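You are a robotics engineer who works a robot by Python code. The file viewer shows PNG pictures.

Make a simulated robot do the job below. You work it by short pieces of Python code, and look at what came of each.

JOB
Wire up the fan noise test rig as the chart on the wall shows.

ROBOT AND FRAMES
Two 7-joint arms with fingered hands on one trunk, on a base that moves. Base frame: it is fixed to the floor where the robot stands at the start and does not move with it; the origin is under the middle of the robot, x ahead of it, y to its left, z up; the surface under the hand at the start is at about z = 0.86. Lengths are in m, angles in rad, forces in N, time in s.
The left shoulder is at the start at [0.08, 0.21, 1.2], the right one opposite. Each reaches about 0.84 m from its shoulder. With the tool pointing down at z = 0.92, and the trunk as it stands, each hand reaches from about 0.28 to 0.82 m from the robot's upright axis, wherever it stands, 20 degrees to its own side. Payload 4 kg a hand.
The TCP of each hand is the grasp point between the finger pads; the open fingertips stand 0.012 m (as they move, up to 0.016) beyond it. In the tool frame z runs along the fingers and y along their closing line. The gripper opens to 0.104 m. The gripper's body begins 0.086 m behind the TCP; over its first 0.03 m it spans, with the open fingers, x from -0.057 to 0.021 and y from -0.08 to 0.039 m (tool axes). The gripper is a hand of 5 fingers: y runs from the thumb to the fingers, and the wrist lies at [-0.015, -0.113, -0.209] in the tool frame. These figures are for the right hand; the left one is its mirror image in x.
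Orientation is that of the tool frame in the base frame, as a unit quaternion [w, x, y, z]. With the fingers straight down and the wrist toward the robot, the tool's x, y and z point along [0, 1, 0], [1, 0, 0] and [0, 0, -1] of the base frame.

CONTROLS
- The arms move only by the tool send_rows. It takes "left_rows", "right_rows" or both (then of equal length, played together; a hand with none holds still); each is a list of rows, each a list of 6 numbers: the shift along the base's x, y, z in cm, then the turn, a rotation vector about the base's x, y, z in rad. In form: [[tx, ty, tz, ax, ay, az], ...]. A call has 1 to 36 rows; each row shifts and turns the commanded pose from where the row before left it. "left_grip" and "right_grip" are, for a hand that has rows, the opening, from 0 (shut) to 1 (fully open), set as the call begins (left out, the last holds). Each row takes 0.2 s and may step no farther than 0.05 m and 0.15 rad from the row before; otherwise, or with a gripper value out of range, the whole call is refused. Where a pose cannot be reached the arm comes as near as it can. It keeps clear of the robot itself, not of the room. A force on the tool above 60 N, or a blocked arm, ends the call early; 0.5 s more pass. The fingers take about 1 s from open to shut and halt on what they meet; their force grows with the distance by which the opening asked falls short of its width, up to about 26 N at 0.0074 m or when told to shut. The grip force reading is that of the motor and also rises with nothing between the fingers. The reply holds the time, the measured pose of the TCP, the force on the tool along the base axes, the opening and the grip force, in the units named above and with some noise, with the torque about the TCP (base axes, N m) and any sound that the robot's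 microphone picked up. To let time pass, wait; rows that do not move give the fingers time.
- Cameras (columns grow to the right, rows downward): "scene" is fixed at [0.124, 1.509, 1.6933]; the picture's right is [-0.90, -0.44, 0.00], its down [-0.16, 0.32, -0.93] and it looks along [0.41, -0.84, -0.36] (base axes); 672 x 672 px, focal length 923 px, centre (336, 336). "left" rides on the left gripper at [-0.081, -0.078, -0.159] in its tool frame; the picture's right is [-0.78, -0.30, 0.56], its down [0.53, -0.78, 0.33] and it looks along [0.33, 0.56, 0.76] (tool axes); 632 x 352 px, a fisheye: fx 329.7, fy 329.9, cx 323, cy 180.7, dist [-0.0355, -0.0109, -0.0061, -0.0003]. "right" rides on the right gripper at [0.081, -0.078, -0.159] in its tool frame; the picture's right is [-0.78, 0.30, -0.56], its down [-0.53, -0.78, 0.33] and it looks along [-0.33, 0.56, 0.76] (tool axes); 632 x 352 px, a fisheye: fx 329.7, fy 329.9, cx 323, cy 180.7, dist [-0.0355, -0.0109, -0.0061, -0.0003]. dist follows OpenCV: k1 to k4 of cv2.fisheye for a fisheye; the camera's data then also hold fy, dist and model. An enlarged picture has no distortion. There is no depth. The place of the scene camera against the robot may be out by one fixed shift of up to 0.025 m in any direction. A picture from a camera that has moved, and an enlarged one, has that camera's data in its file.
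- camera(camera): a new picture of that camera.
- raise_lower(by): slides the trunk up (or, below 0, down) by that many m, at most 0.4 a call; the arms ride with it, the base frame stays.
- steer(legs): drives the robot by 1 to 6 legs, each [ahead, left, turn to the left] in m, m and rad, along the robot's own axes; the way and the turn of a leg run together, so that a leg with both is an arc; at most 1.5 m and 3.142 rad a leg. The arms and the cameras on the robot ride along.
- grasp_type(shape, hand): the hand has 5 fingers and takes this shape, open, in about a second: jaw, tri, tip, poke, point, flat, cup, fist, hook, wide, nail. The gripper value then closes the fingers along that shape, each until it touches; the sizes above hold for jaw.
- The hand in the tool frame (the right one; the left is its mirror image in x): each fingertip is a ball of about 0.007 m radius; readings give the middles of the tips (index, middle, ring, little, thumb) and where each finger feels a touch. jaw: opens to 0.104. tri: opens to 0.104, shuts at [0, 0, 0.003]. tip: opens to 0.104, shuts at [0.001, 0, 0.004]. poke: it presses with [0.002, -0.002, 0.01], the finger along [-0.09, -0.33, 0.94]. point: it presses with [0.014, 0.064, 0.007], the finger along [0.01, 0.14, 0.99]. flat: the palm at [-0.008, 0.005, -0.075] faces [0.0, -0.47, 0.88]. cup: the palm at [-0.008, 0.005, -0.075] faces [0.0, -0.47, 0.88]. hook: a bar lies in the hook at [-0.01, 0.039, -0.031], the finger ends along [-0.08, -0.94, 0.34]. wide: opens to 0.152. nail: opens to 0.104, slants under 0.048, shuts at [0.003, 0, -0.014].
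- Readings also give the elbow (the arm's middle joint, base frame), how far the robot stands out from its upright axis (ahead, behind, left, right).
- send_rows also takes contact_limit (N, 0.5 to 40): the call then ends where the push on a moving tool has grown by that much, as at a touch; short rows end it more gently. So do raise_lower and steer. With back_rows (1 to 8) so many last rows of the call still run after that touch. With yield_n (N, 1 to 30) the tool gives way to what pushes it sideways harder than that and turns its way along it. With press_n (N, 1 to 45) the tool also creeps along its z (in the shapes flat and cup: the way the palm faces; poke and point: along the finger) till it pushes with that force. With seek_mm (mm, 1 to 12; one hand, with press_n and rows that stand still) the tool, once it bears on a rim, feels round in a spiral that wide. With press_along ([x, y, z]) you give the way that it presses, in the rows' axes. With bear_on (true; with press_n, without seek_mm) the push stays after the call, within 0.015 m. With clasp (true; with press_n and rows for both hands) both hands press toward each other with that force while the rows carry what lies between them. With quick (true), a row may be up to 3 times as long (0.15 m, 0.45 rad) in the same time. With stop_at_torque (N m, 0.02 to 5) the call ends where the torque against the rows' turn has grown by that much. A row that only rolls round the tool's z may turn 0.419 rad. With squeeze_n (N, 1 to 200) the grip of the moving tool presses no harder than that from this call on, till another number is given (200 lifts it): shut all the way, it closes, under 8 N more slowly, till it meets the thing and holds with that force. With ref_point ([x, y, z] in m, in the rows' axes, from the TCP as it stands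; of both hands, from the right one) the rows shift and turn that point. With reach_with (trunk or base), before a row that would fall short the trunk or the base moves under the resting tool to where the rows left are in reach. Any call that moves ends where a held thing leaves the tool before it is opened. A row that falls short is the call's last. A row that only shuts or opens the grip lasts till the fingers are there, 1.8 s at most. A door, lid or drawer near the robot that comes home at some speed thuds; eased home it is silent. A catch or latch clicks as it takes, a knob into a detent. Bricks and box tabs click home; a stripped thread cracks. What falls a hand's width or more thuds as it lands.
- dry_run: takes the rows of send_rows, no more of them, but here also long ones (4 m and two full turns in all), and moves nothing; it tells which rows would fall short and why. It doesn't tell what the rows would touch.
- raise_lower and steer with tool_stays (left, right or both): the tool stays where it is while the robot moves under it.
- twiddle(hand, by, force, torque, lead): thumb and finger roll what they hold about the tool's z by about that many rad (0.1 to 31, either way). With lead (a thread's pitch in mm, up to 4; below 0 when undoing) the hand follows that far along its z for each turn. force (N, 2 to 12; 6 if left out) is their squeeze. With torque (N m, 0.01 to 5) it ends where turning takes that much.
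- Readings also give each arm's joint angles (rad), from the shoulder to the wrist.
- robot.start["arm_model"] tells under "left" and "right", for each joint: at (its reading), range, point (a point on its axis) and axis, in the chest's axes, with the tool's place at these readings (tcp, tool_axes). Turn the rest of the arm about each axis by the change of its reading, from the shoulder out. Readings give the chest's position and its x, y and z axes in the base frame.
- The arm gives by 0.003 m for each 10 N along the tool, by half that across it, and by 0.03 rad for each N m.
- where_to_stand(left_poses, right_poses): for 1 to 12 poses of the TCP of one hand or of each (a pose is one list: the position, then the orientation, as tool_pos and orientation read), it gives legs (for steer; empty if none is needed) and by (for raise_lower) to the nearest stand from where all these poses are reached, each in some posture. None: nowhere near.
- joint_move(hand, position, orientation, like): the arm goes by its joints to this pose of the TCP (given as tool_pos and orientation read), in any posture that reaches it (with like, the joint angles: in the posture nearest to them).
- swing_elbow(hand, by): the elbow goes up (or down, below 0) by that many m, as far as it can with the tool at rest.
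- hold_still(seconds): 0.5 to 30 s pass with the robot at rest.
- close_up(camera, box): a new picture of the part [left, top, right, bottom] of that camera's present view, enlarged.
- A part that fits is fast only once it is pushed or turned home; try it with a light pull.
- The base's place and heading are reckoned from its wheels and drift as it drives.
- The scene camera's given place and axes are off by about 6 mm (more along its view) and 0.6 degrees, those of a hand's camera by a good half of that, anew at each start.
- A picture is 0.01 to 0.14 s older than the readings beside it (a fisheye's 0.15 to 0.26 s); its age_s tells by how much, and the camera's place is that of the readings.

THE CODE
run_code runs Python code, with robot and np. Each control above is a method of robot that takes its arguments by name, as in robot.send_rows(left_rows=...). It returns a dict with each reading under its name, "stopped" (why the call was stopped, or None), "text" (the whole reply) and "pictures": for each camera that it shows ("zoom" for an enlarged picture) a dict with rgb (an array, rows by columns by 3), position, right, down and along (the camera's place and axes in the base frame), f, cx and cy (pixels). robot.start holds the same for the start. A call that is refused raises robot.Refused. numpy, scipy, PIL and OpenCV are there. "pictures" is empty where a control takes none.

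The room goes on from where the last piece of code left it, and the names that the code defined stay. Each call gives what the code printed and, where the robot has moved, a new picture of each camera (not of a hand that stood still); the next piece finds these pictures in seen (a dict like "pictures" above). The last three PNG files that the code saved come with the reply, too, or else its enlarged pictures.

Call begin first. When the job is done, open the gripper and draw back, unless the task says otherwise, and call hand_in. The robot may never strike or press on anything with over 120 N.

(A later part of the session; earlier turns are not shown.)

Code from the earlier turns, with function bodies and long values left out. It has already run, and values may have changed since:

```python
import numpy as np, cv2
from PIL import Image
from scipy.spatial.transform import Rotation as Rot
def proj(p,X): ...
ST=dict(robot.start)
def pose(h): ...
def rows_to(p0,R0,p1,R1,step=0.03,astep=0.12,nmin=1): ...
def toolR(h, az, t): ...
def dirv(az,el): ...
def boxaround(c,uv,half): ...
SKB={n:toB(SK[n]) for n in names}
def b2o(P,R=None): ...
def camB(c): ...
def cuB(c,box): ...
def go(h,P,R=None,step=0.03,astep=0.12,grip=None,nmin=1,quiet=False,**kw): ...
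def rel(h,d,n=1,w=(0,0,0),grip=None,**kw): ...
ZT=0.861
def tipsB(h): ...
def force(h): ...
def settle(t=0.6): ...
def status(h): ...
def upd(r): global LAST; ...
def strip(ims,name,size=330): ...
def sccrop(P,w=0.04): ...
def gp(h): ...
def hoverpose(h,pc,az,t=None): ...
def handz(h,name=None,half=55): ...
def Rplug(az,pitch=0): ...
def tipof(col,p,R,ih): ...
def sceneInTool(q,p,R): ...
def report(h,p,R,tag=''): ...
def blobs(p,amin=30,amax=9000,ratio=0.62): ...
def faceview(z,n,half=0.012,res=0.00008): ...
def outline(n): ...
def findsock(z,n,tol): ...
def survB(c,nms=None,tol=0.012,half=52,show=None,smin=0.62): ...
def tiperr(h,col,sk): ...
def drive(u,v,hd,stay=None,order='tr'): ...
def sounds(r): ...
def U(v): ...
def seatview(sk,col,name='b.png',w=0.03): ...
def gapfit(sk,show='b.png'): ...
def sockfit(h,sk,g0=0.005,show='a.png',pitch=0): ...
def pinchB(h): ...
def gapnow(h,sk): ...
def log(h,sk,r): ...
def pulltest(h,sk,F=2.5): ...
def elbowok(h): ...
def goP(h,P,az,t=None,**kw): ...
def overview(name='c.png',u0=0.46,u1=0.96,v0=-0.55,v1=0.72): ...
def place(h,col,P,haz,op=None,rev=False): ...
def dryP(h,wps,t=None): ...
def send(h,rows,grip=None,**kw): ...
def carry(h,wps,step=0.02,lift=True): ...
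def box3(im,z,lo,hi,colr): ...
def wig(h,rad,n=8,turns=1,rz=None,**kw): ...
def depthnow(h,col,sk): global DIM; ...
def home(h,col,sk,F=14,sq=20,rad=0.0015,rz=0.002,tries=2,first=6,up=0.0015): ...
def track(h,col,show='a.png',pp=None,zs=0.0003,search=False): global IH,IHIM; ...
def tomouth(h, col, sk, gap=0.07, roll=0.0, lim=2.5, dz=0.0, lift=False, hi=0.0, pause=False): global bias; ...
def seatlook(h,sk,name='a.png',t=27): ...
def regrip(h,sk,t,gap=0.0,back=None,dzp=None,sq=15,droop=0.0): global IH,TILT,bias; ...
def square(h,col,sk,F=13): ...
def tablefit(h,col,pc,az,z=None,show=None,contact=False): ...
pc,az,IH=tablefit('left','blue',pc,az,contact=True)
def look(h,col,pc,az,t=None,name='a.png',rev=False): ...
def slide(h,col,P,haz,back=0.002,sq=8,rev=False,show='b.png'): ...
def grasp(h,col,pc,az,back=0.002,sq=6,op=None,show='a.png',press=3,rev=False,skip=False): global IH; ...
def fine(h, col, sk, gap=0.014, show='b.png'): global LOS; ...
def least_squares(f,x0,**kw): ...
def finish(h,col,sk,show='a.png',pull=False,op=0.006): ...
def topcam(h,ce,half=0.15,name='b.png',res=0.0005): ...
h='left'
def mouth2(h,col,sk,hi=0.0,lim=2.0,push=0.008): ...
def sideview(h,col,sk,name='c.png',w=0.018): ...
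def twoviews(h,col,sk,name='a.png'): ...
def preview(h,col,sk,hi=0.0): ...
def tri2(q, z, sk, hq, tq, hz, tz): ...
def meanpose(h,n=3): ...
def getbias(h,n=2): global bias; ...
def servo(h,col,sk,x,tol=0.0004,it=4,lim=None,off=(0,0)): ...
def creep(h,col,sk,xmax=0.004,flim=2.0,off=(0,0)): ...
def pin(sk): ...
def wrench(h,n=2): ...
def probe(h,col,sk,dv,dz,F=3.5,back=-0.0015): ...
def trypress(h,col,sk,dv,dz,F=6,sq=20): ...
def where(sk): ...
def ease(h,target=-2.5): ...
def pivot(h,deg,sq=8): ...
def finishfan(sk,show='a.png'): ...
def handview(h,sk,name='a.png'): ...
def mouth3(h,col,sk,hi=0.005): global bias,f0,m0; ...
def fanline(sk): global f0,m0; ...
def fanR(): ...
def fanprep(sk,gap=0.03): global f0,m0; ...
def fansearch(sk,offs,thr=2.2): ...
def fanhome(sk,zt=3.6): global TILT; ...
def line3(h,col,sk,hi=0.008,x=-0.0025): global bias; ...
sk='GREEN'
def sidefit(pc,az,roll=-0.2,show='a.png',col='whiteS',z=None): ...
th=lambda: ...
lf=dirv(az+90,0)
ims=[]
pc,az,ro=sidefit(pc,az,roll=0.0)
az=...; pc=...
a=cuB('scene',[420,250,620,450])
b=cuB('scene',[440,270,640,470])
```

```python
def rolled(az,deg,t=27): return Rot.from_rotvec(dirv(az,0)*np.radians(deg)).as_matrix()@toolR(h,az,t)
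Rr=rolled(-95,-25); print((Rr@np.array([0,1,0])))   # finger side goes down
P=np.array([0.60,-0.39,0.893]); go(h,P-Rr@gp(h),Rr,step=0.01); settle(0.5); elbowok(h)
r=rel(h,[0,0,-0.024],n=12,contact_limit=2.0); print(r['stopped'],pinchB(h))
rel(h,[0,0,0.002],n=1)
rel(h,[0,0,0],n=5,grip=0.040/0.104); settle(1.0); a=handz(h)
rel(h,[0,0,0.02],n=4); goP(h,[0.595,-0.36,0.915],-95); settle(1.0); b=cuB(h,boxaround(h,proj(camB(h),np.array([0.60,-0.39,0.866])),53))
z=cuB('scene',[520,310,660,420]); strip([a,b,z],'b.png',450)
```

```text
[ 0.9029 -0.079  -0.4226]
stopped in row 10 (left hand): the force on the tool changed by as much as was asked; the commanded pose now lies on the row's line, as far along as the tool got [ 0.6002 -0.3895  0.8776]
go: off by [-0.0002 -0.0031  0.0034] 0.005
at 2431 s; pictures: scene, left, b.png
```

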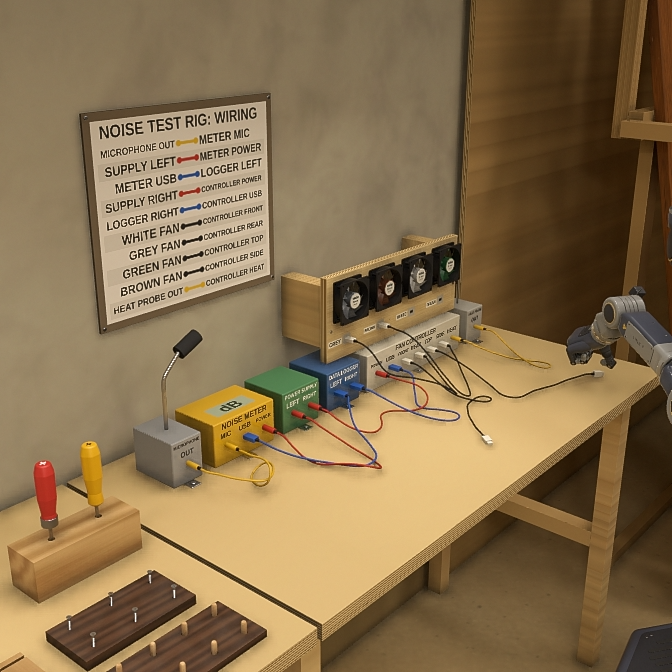

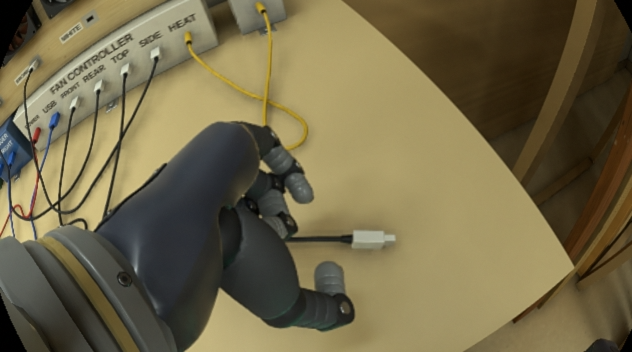

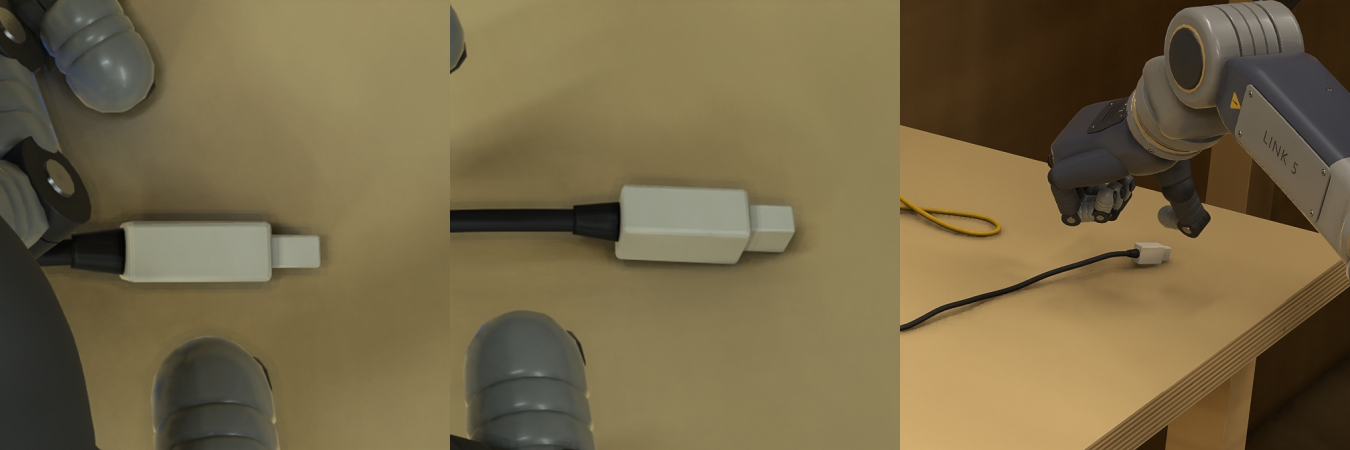

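```python
pc,az,ro=sidefit(np.array([0.60,-0.39,0]),-112,roll=0.0)
rel(h,[0,0,0.03],n=2)
r=upd(robot.grasp_type(shape='poke',hand=h)); print(r['text'][:900])
print(ST[h+'_fingertips'])
```

```text
sidefit [ 0.5953 -0.3913  0.8683] -116.4 roll 1.6 pitch -5.1 inl 0.85
time_s: 2433.5
left_tool_pos: [0.4789, -0.5039, 0.9308]
left_orientation: [0.134, 0.792, 0.565, -0.187]
left_contact_force: [0.2, 0.1, -0.4]
left_moment: [0.01, -0.01, 0.01]
left_opening: 0.0
left_grip_force: 0.0
left_shape: poke
left_fingertips: [[-0.0014, 0.0025, 0.004], [0.0088, -0.0029, -0.041], [0.0252, -0.0064, -0.0513], [0.037, -0.0072, -0.0544], [-0.0088, 0.001, -0.0403]]
left_joint angles: [-0.386, -0.353, 0.489, 2.246, 0.209, -1.159, 0.661]
left_elbow: [0.2341, -0.1621, 0.9841]
right_tool_pos: [0.0787, -0.7276, 0.5171]
right_orientation: [-0.19, 0.959, 0.205, -0.04]
right_contact_force: [-0.4, -0.1, -0.7]
right_moment: [-0.03, -0.01, -0.01]
right_opening: 0.0148
right_grip_force: 0.0
right_shape: tip
right_fingertips: [[0.0005, 0.0123, 0.0034], [-0.0093, -0.0037, -0.0465], [-0.0244, -0.0075, -0.0549], [-0.0366, -0.0082, -0.0619], [0.0003, -0.0132, 0.0032]]
right_joint angles: [
[[-0.0014, 0.0025, 0.004], [0.0088, -0.0029, -0.041], [0.0252, -0.0064, -0.0513], [0.037, -0.0072, -0.0544], [-0.0088, 0.001, -0.0403]]
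at 2433 s; pictures: scene, left, a.png
```

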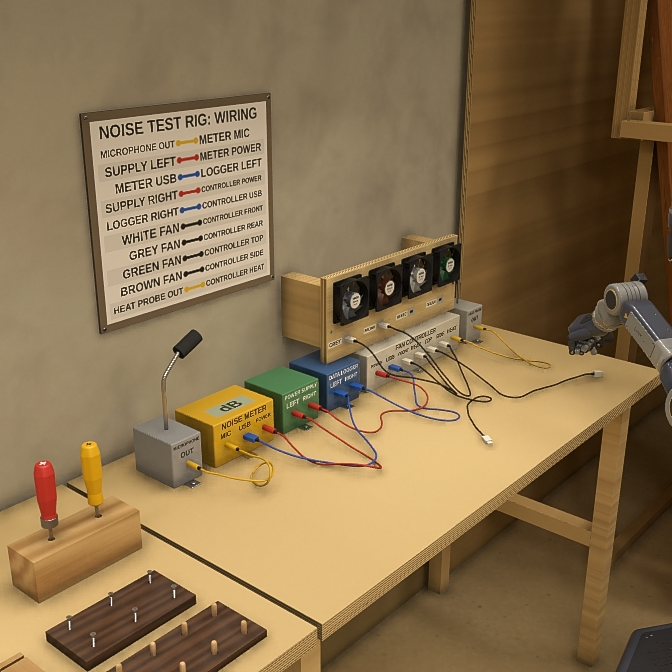

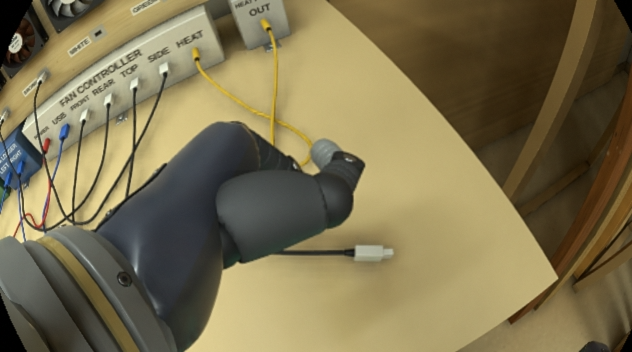

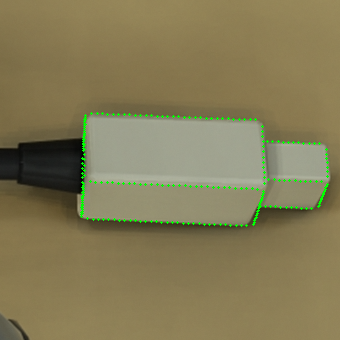

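```python
lf=dirv(az+90,0); P0=np.array([pc[0],pc[1],ZT]); ix=lambda: (Rplug(az).T@(tipsB(h)[0]-P0)*1000).round(1)
Rk=toolR(h,-110,12); ft=np.array(ST[h+'_fingertips'][0])
go(h,P0-0.002*lf+[0,0,0.04]-Rk@ft,Rk); settle(0.5); elbowok(h); print(ix())
for k in range(2):
    rel(h,Rplug(az)@(np.array([0,-2,25])-ix())/1000,n=3); settle(0.5); print(ix())
rel(h,[0,0,0],n=12,press_n=3,press_along=[0,0,-1]); print(ix(),force(h),ST[h+'_touch'] if h+'_touch' in ST else '')
ims=[sccrop(P0+[0,0,0.01],0.03)]
for k in range(3):
    rel(h,0.005*lf,n=5,press_n=3,press_along=[0,0,-1]); print(ix(),force(h))
    ims.append(sccrop(P0+[0,0,0.01],0.03))
strip(ims,'b.png',340)
```

```text
[ 2.  -4.3 42.8]
[ 0.3 -2.4 25.1]
[ 0.4 -2.5 25.1]
[-0.8 -3.5 21. ] [0.1452 0.2427 0.9   ] [[0.0029, -0.0008, 0.0087], None, None, None, None]
[-1.   4.8 19.5] [ 0.3884 -0.3148  3.2   ]
[-3.1 10.7 17.6] [ 0.1214 -0.0726  0.9   ]
[-1.9 11.3 16.1] [0.2666 0.1701 1.1   ]
at 2445 s; pictures: scene, left, b.png
```

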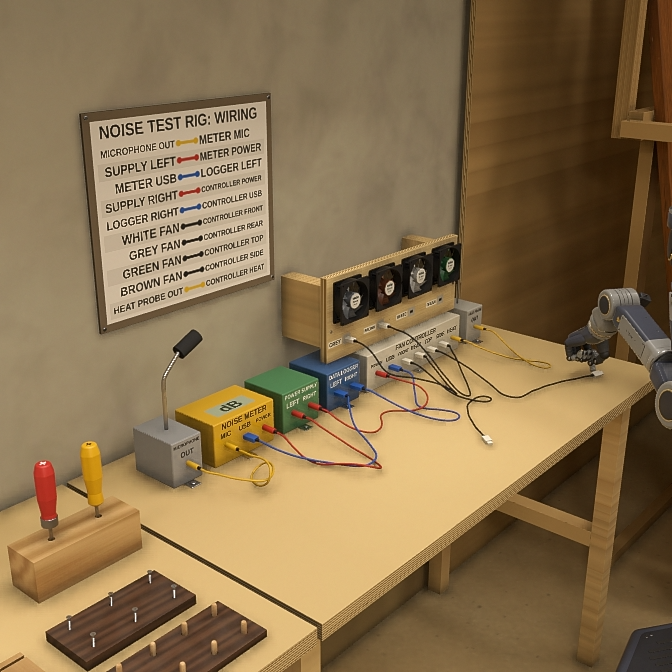

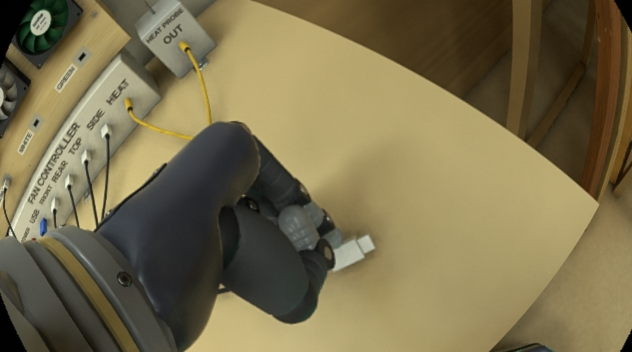

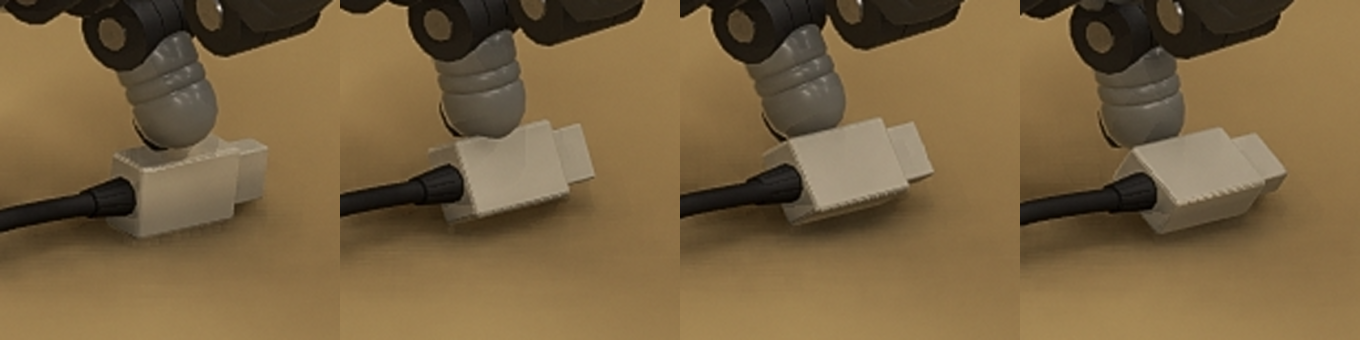

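```python
rel(h,[0,0,0.007],n=3); settle(0.5); ims=[sccrop(P0+[0,0,0.01],0.03)]; print(ix())
strip(ims,'b.png',500)
```

```text
[-0.9 12.2 23.8]
at 2447 s; pictures: scene, left, b.png
```

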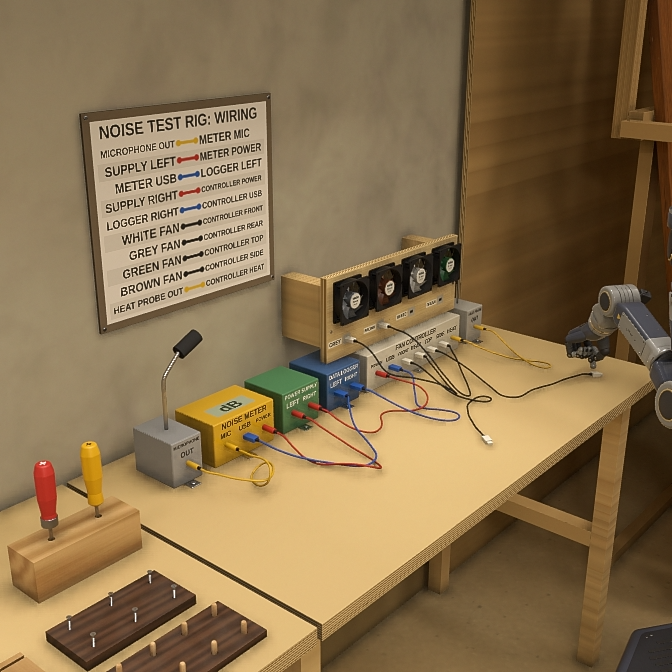

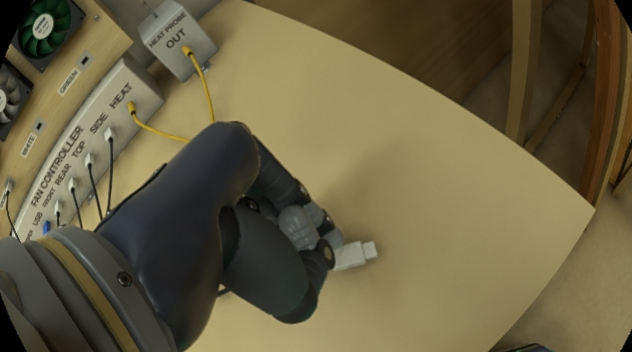

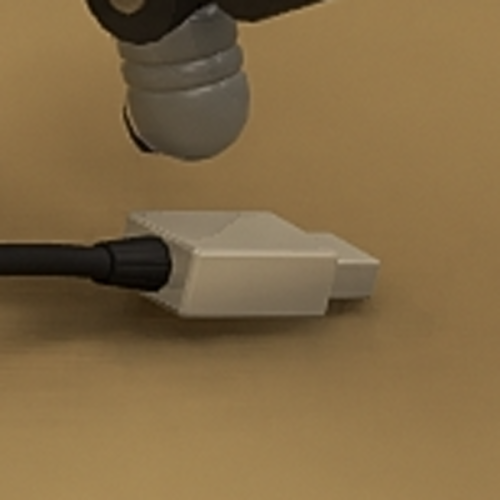

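```python
rel(h,[0,0,0.05],n=3)
r=upd(robot.grasp_type(shape='nail',hand=h)); TILT=27
go(h,*hoverpose(h,np.array([0.598,-0.393,0.8655]),-118),grip=0.22); settle(0.8)
pc,az,ro=sidefit(np.array([0.598,-0.393,0]),-120,roll=0.1,col='white')
z=cuB('scene',[520,310,660,420]); Image.fromarray(z['rgb']).save('b.png')
```

```text
sidefit [ 0.6022 -0.3935  0.8659] -118.6 roll 3.2 pitch -6.1 inl 0.82
at 2451 s; pictures: scene, left, a.png, b.png
```

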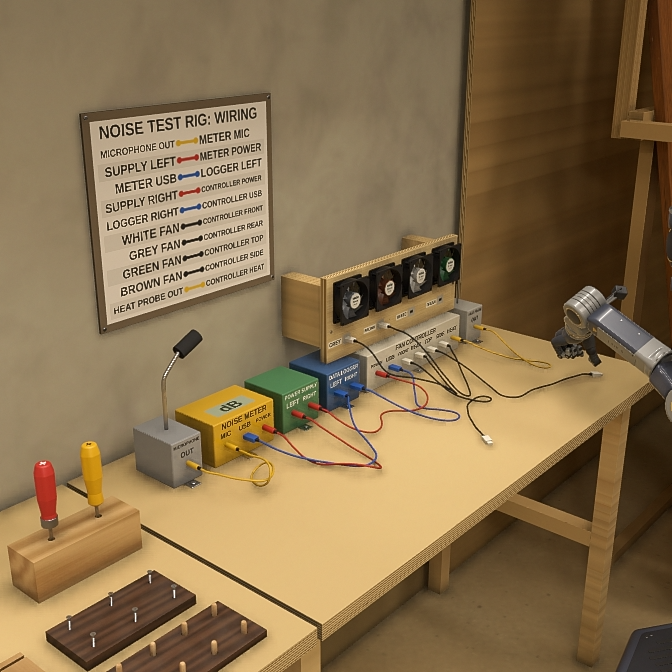

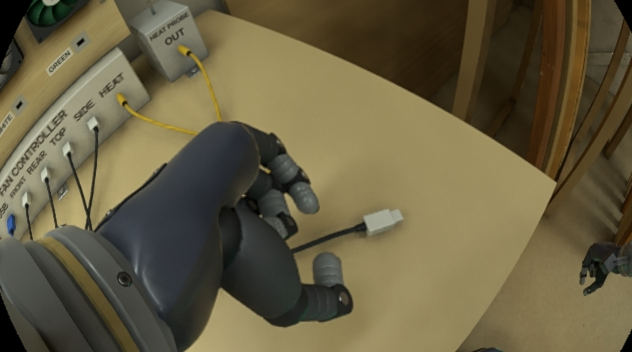

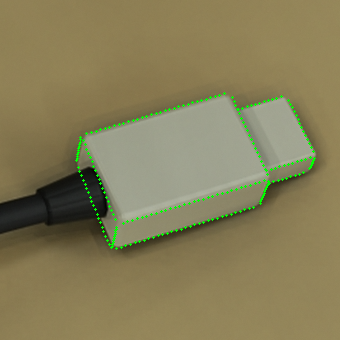

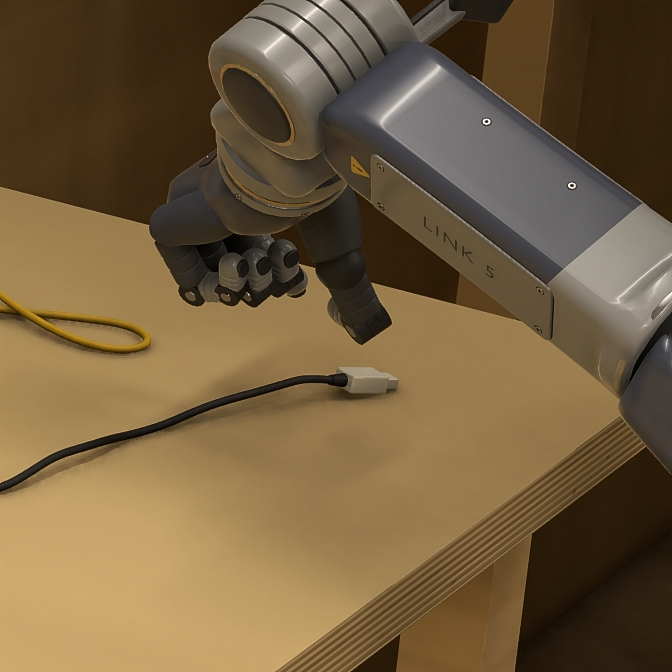

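```python
pc,az=grasp(h,'white',pc,az,back=0.004,sq=10,show='b.png')
```

```text
tips mid [ 0.6044 -0.3894  0.8698] want [ 0.6041 -0.3899  0.8683]
tablefit [ 0.6004 -0.3935  0.8653] -118.0 inl 0.83 rel. pinch mm [ 4.1 -1.5 -4.3]
left open 0.0102 grip 10.1 tips [-0.0023, 0.0108, -0.014] [-0.0021, -0.0144, -0.0153] touch [[-0.0011, 0.0072, -0.0093], None, None, None, [-0.0022, -0.0095, -0.0131]] F [-0.6 -0.1  3.4]
tablefit [ 0.6038 -0.3935  0.8656] -114.3 inl 0.81 rel. pinch mm [ 4.4  1.1 -3.2]
 front (fwd,left,up) mm [15.3  2.3 -3.2] yaw 4.4 pitch 0.2 roll 0.4
at 2461 s; pictures: scene, left, b.png
```

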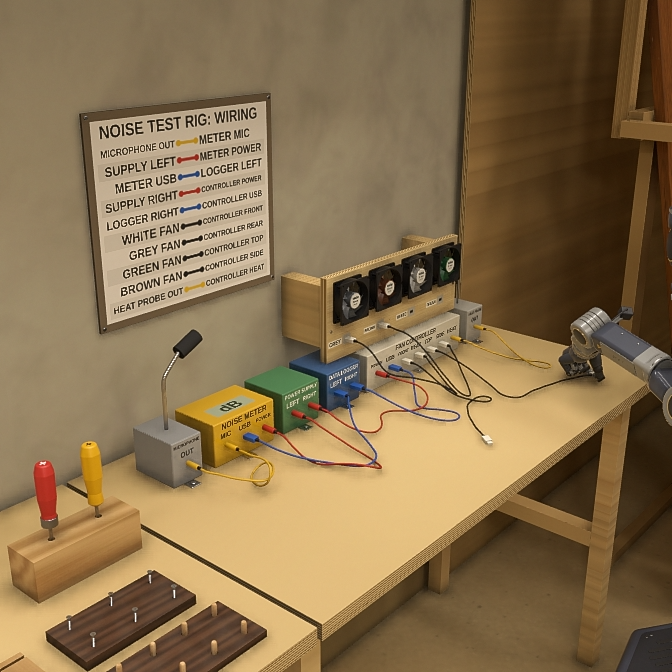

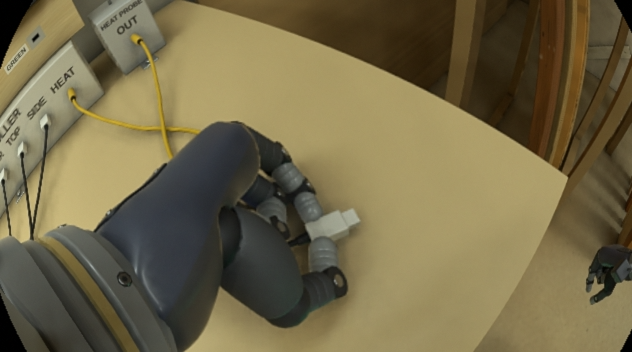

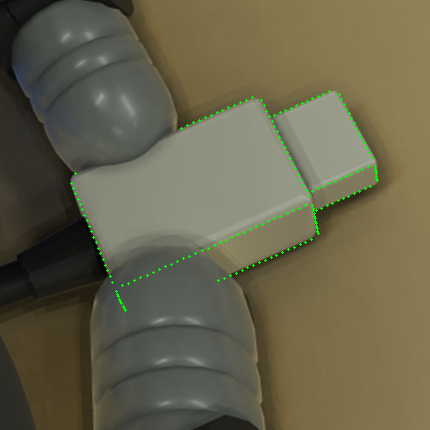

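```python
ok=carry(h,[([0.63,-0.37,0.93],-135)],step=0.015); settle(0.8); status(h)
track(h,'white',search=True,show='a.png',pp=0.2,zs=0.001)
q=sccrop(pinchB(h),0.025); Image.fromarray(q['rgb']).save('b.png')
```

```text
carried, opening 0.0098
left open 0.0098 grip 4.0 tips [-0.0036, 0.011, -0.0138] [-0.0021, -0.0144, -0.0153] touch [[-0.0028, 0.006, -0.011], None, None, None, [-0.0017, -0.0081, -0.0151]] F [ 0.  -0.6 -1. ]
track inl 0.80 front (fwd,left,up) mm [15.4  2.1 -3.7] yaw 2.6 pitch 0.0 roll 1.5
at 2464 s; pictures: scene, left, a.png, b.png
```

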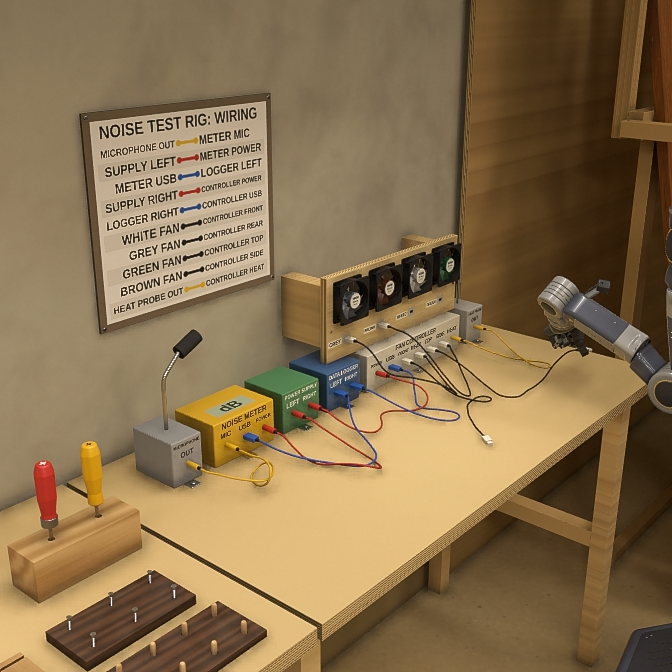

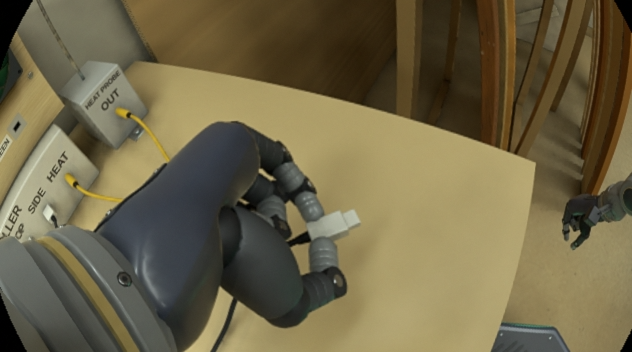

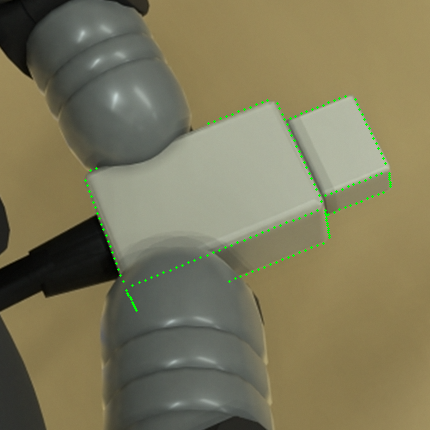

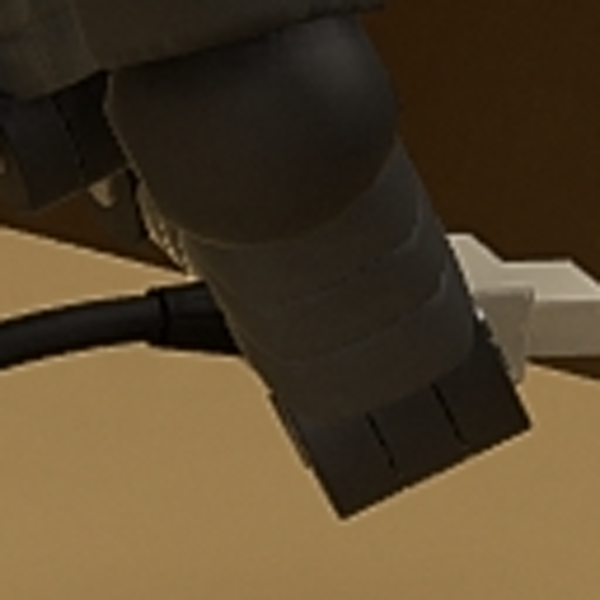

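```python
ok=carry(h,[([0.66,-0.35,0.96],-80),([0.72,-0.32,0.98],-35),([0.82,-0.2985,0.997],0)],lift=False)
settle(0.5); status(h); track(h,'white',search=True,show=None)
Rn=fanR(); go(h,SKB[sk]-[0.098,0,0]-tipof('white',np.zeros(3),Rn,IH),Rn,step=0.015); getbias(h,2)
ok=fansearch(sk,[(1.7,-0.3)]); print(ok); where(sk); status(h)
```

```text
carried, opening 0.0098
left open 0.0098 grip 4.5 tips [-0.0036, 0.011, -0.0138] [-0.0021, -0.0144, -0.0153] touch [[-0.0044, 0.006, -0.0125], None, None, None, [-0.003, -0.0082, -0.0153]] F [-0.1  0.2  0.1]
track inl 0.81 front (fwd,left,up) mm [16.1  2.7 -3.4] yaw 3.2 pitch 3.3 roll -2.8
truepose ['WHITE', 'GREEN'] shift mm [ 0.1  0.1 -0.3] vs tcp reading [ 2.4 -1.9  0.3] maxres 0.18
truepose ['WHITE', 'GREEN'] shift mm [ 0.1  0.3 -0.2] vs tcp reading [ 2.3 -1.9  0.2] maxres 0.17
bias [ 2.4 -1.9  0.2]
track inl 0.85 front (fwd,left,up) mm [16.1  2.4 -2.7] yaw 3.6 pitch 3.9 roll -3.1
servo 2 [-2.1  2.  -0.2]
try 1.7 -0.3 touch [-0.3  2.2  0.4] [ 0.1 -0.4  0.2] -> tip [3.  1.1 0.4] F [-6.   1.  -0.4] depth0 1.0 contact v 4.2 []
False
[-21.1  -0.6   3.3] [-6.   1.  -0.6] contact v 2.6 z -2.3
left open 0.0083 grip 18.1 tips [-0.0028, 0.011, -0.0143] [-0.0026, -0.0129, -0.0151] touch [[-0.0018, 0.0064, -0.0114], None, None, None, [-0.0015, -0.008, -0.0122]] F [-7.   0.4 -0.7]
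at 2484 s; pictures: scene, left, a.png
```

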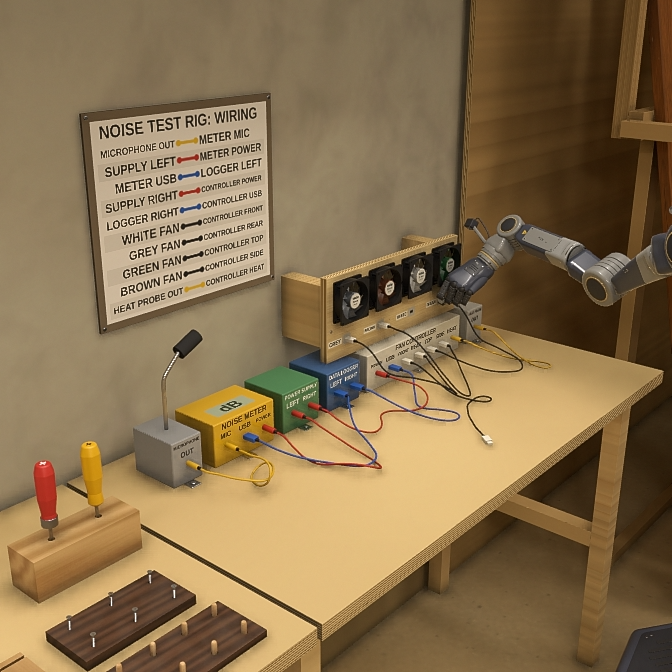

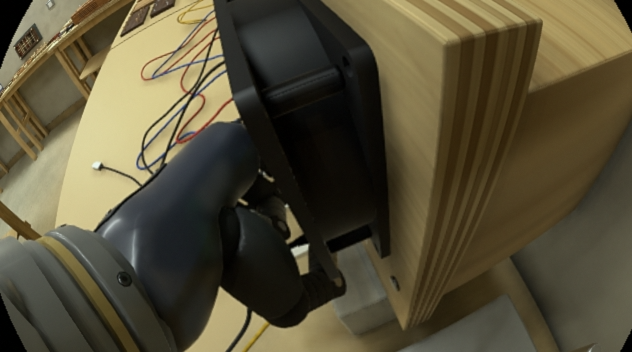

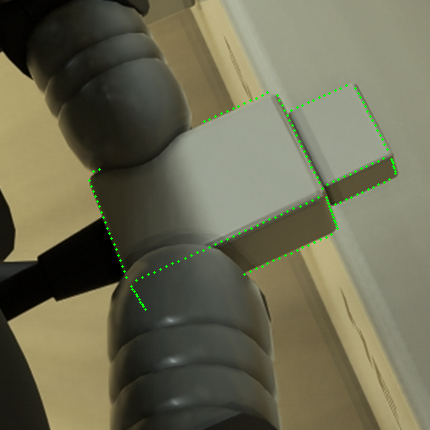

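```python
ok=fansearch(sk,[(0.4,0.8)]); print(ok); where(sk); status(h)
```

```text
track inl 0.79 front (fwd,left,up) mm [16.2  2.3 -1.8] yaw 6.1 pitch 6.3 roll -5.0
servo 2 [-3.3  0.1  1.4]
try 0.4 0.8 touch [2.9 0.2 1. ] [-0.6  0.7 -0.6] -> tip [ 4.6 -0.8  1.7] F [-4.8  1.4 -0.4] depth0 3.0 contact v -6.8 []
True
[-19.5  -2.3   2.9] [-5.4  0.5 -0.5] contact v -5.8 z 3.4
left open 0.0075 grip 18.0 tips [-0.0032, 0.0103, -0.0139] [-0.0024, -0.0133, -0.0149] touch [[-0.0036, 0.006, -0.0122], None, None, None, [-0.0018, -0.0076, -0.0123]] F [-5.6  0.9 -0.6]
at 2494 s; pictures: scene, a.png
```

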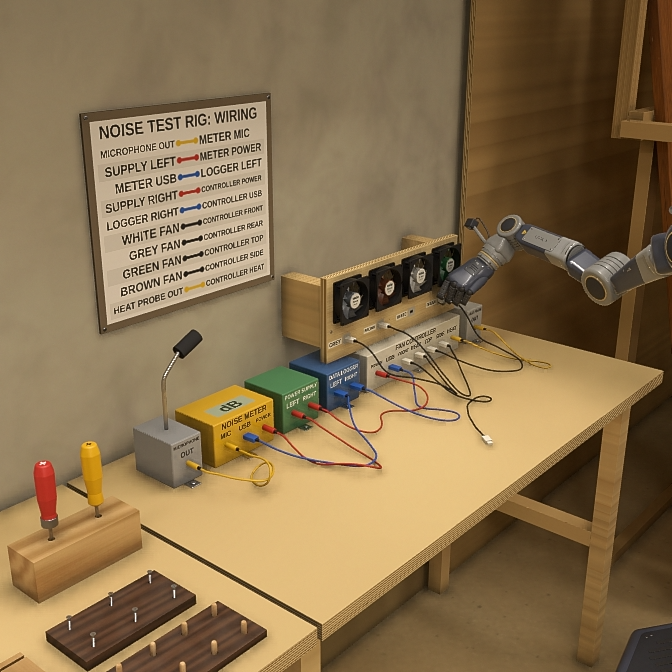

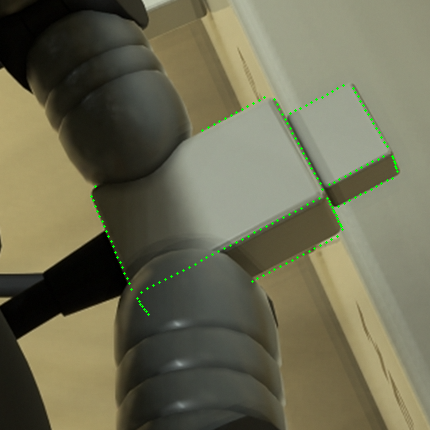

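```python
rel(h,[0,0.0006,0],n=1)
ok=fanhome(sk,zt=3.0); print(ok); status(h)
q=sccrop(SKB[sk]-[0.01,0,-0.02],0.06); Image.fromarray(q['rgb']).save('b.png')
```

```text
[-20.1  -1.    1.9] [-0.9 -0.7 -0.5] contact v -4.5 z 6.8
[-20.2  -1.2   3.4] [-2.  -0.5 -0.8] contact v 2.9 z 8.4
[-20.2  -1.4   3.4]
[-12.1  -0.3   2.5] [-9.3  0.1 -1. ] 0.0074 ['heard: snap'] None
[-10.6  -0.4   3.1] [-9.  -0.9 -1.1] contact v -2.0 z 1.5
True
left open 0.0071 grip 19.8 tips [-0.0028, 0.0097, -0.0141] [-0.0035, -0.0132, -0.015] touch [[0.0, 0.0045, -0.0094], None, None, None, [-0.0012, -0.0091, -0.0095]] F [-8.4 -1.  -1. ]
at 2508 s; pictures: scene, left, b.png
```

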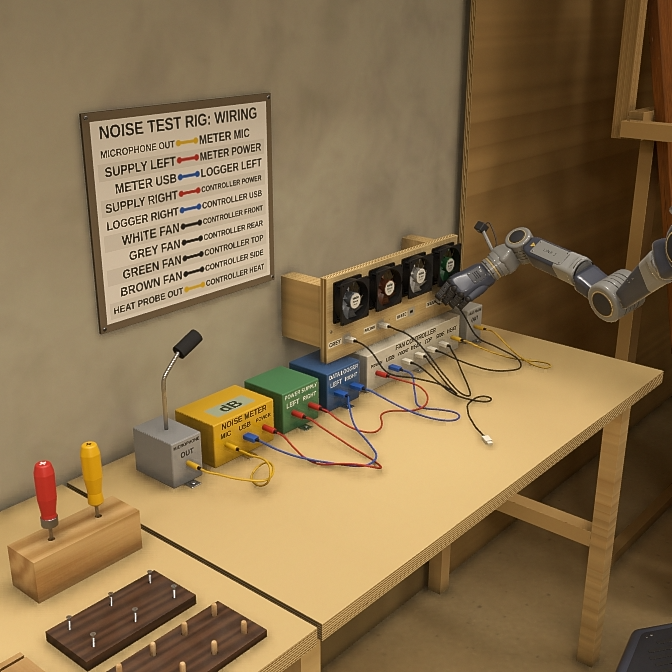

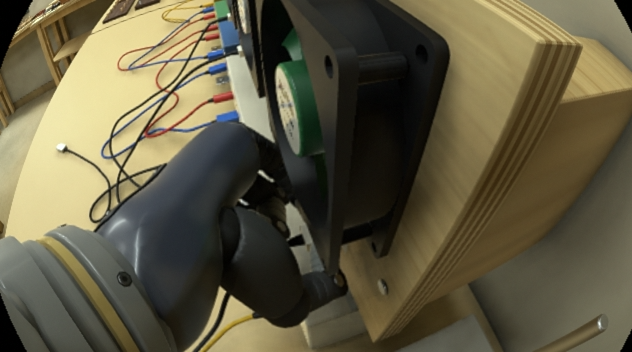

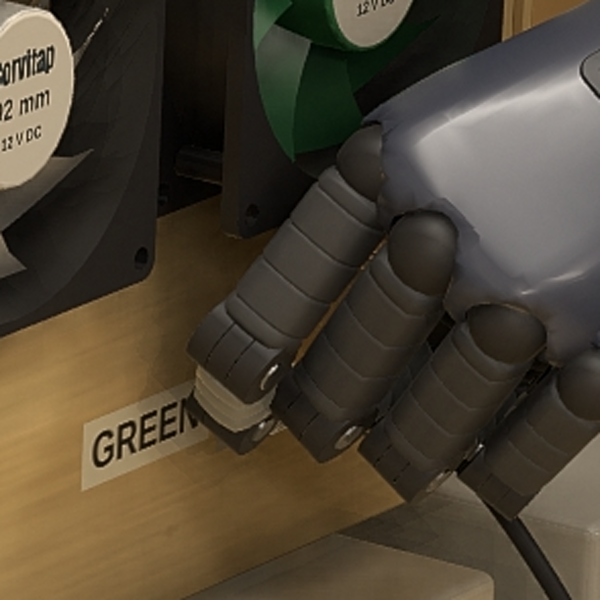

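```python
g=finishfan(sk); TILT=27; print(g)
overview('c.png',v0=-0.55,v1=0.3)
```

```text
[] [-10.3  -0.3   3.1]
GREEN gap mm 0.1 score 3.4
0.00010000000000000113
at 2518 s; pictures: scene, left, a.png, c.png
```

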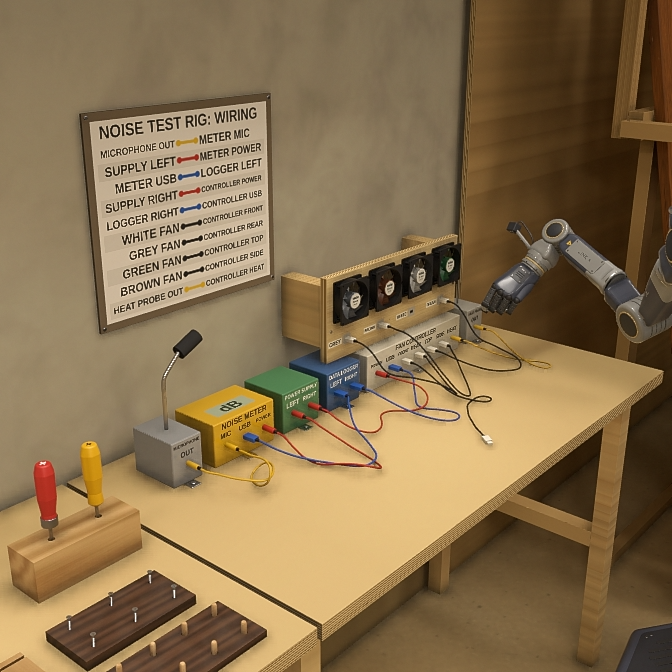

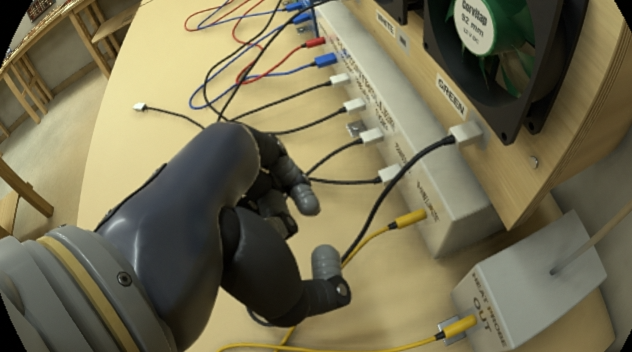

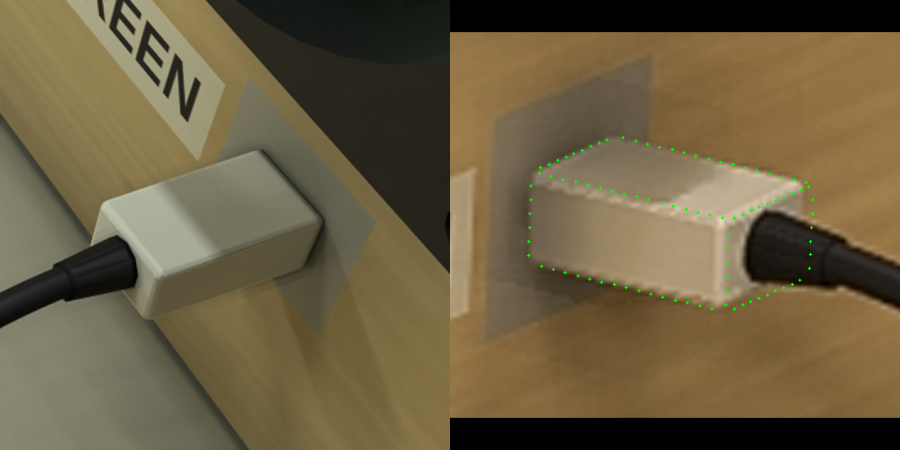

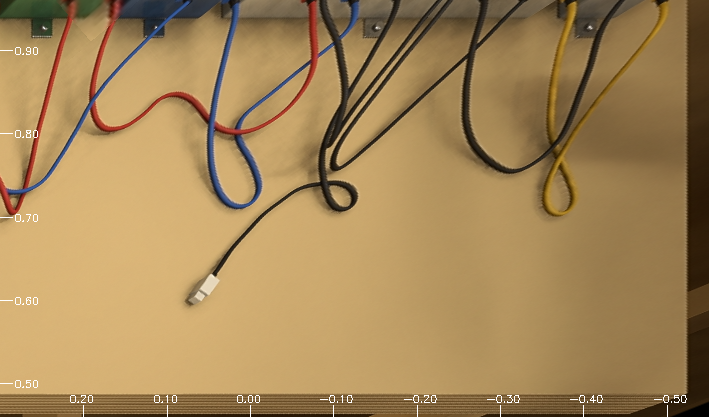

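```python
goP(h,[0.76,-0.22,1.02],0,t=27); goP(h,[0.66,-0.03,0.98],20,t=27); settle(0.5)
for a in (100,110,120,130,140):
    print(a,end=' '); dryP(h,[([0.62,0.04,0.95],70),([0.613,0.053,0.93],a),([0.613,0.053,0.868],a)],t=27)
print(ST['left_joint angles'], [j['range'] for j in robot.start['arm_model']['left']['joints']] if 'joints' in robot.start['arm_model']['left'] else robot.start['arm_model']['left'].keys())
```

```text
100 6 every row is in reach
110 7 every row is in reach
120 7 every row is in reach
130 8 left hand would fall short: row 8 (row 8: joint 7 at its end (1 is at the shoulder); short by 0.016 m and 0.0 rad; another posture of the arm reaches the last pose; with reach_with the robot looks for a place from which the rows are in reach)
140 9 left hand would fall short: row 8, 9 (row 8: joint 6, 7 at its end (1 is at the shoulder); short by 0.002 m and 0.07 rad; another posture of the arm reaches the last pose; with reach_with the robot looks for a place from which the rows are in reach)
[0.0, 0.187, 0.724, 1.995, -0.866, -1.73, 1.613] dict_keys(['at', 'range', 'point', 'axis', 'slides', 'tcp', 'tool_axes'])
at 2522 s; pictures: scene, left
```

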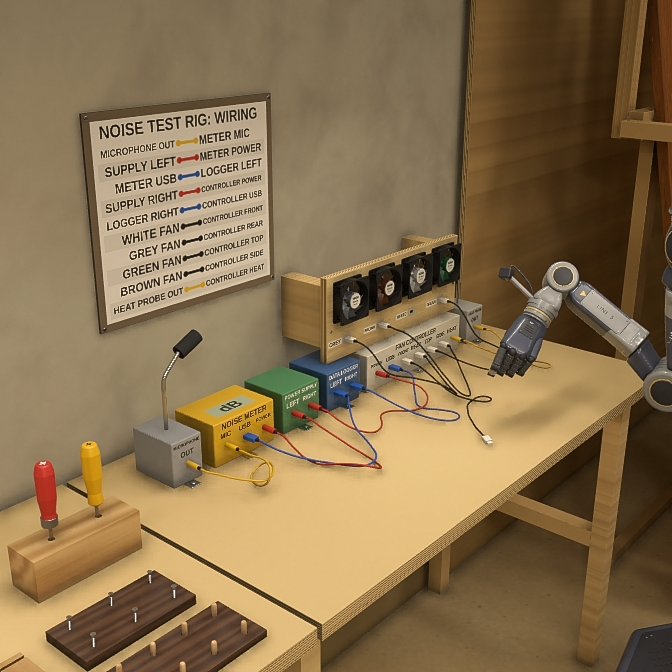

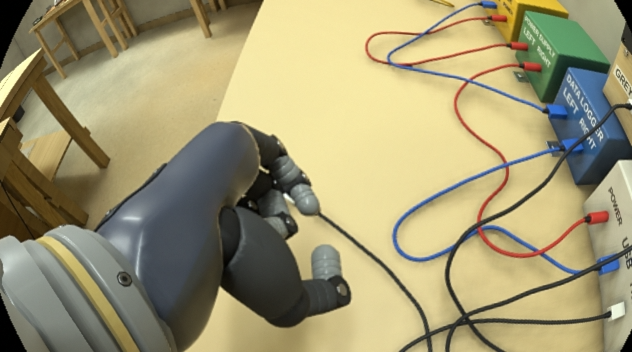

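```python
goP(h,[0.63,0.02,0.96],70); print(elbowok(h))
goP(h,[0.63,0.015,0.935],100); settle(0.5); print(elbowok(h),ST['left_joint angles'],robot.start['arm_model']['left']['range'])
pc,az,ro=sidefit(np.array([0.615,0.05,0]),140,roll=0.0,col='white')
```

```text
[ 0.4885 -0.2844  1.0078]
[ 0.5744 -0.2925  1.0867] [0.236, 0.983, 1.363, 1.23, -1.688, -1.829, 2.576] [[-1.8675, 1.8675], [-1.15192, 2.16421], [-2.56563, 2.56563], [0.03491, 2.56563], [-2.86234, 2.86234], [-2.00713, 2.00713], [-3.00197, 3.00197]]
sidefit [0.616  0.0552 0.8649] 142.9 roll 7.0 pitch 0.7 inl 0.88
at 2526 s; pictures: scene, left, a.png
```

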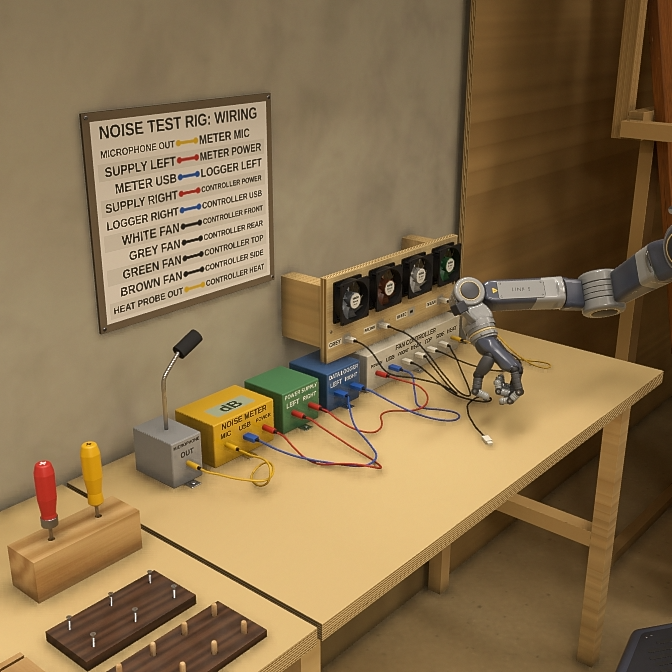

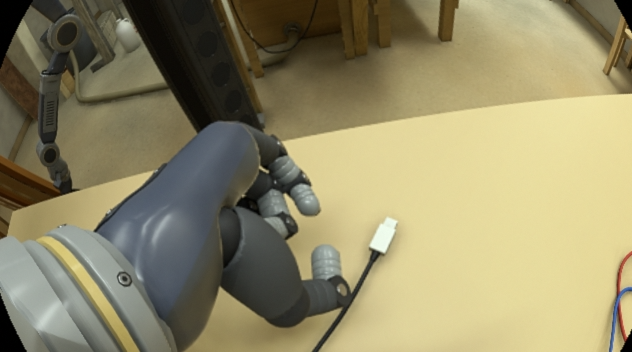

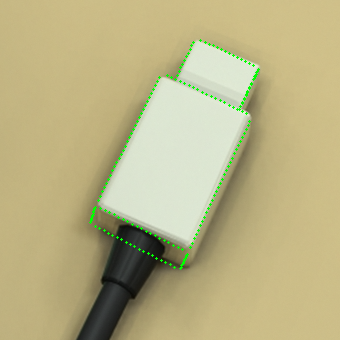

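```python
for t in (0,10,20,27,35):
    for a in (120,128,136,143):
        print(t,a,end=' '); 
        p0,R0=pose(h); rows=[]
        for P in ([0.616,0.055,0.91],[0.616,0.055,0.868]):
            R=toolR(h,a,t); p1,R1=b2o(np.array(P,float)-R@gp(h),R); rows+=rows_to(p0,R0,p1,R1,step=0.04,astep=0.12); p0,R0=p1,R1
        print(robot.dry_run(left_rows=rows)['text'].split('\n')[0][:150])
```

```text
0 120 every row is in reach
0 128 every row is in reach
0 136 every row is in reach
0 143 every row is in reach
10 120 every row is in reach
10 128 every row is in reach
10 136 every row is in reach
10 143 every row is in reach
20 120 every row is in reach
20 128 every row is in reach
20 136 left hand would fall short: row 8 (row 8: joint 7 at its end (1 is at the shoulder); short by 0.017 m and 0.0 rad; another posture of the arm reaches 
20 143 left hand would fall short: row 7, 8, 9 (row 7: joint 6, 7 at its end (1 is at the shoulder); short by 0.006 m and 0.087 rad; another posture of the a
27 120 every row is in reach
27 128 left hand would fall short: row 7 (row 7: joint 7 at its end (1 is at the shoulder); short by 0.018 m and 0.0 rad; another posture of the arm reaches 
27 136 left hand would fall short: row 6, 7, 8 (row 6: joint 6, 7 at its end (1 is at the shoulder); short by 0.007 m and 0.087 rad; another posture of the a
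27 143 left hand would fall short: row 6, 7, 8, 9 (row 6: joint 6, 7 at its end (1 is at the shoulder); short by 0.006 m and 0.087 rad; another posture of th
35 120 left hand would fall short: row 6 (row 6: joint 7 at its end (1 is at the shoulder); short by 0.021 m and 0.0 rad; another posture of the arm reaches 
35 128 left hand would fall short: row 5, 6, 7 (row 5: joint 6, 7 at its end (1 is at the shoulder); short by 0.005 m and 0.052 rad; another posture of the a
35 136 left hand would fall short: row 5, 6, 7, 8 (row 5: joint 6, 7 at its end (1 is at the shoulder); short by 0.006 m and 0.07 rad; another posture of the
35 143 left hand would fall short: row 5, 6, 7, 8, 9 (row 5: joint 6, 7 at its end (1 is at the shoulder); short by 0.005 m and 0.07 rad; another posture of
at 2526 s; pictures: scene
```

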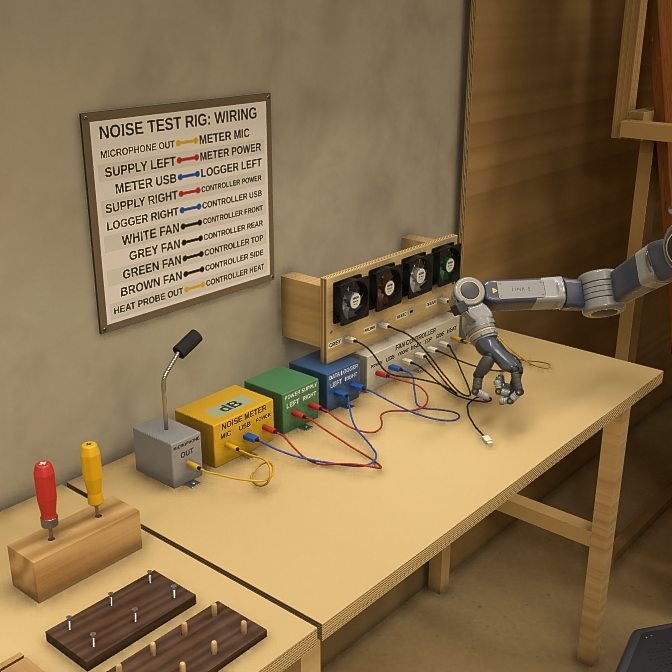

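```python
TILT=10
o=look(h,'white',[0.616,0.055],138); print(o,elbowok(h),ST['left_joint angles'])
if o is not None:
    pc,az=grasp(h,'white',*o,back=0.004,sq=9,show='b.png'); print(elbowok(h),ST['left_joint angles'])
```

```text
white centre [0.6123 0.0572] az 143.25 len 0.0304 wid 0.0141
look fit [0.6167 0.0563 0.8653] 144.1 inl 0.91
(array([0.6167, 0.0563, 0.8653]), np.float64(144.1161219682996)) [ 0.6372 -0.1592  1.1703] [0.764, 1.272, 1.604, 0.77, -1.623, -1.969, 3.051]
tips mid [0.6215 0.053  0.8681] want [0.62   0.054  0.8683]
tablefit [0.618  0.0568 0.8655] 143.8 inl 0.84 rel. pinch mm [ 5.   0.4 -3.3]
left open 0.0097 grip 9.7 tips [-0.0029, 0.0102, -0.0144] [-0.0033, -0.0135, -0.015] touch [[-0.0019, 0.0058, -0.01], None, None, None, [-0.0012, -0.0075, -0.0122]] F [1.6 0.1 2.5]
tablefit [0.6162 0.0559 0.8657] 144.5 inl 0.75 rel. pinch mm [ 4.6  1.2 -3.1]
 front (fwd,left,up) mm [15.6  1.5 -3.1] yaw 1.1 pitch -0.2 roll -0.4
[ 0.6301 -0.1435  1.1479] [0.831, 1.187, 1.7, 0.801, -1.618, -1.845, 3.051]
at 2541 s; pictures: scene, left, a.png, b.png
```

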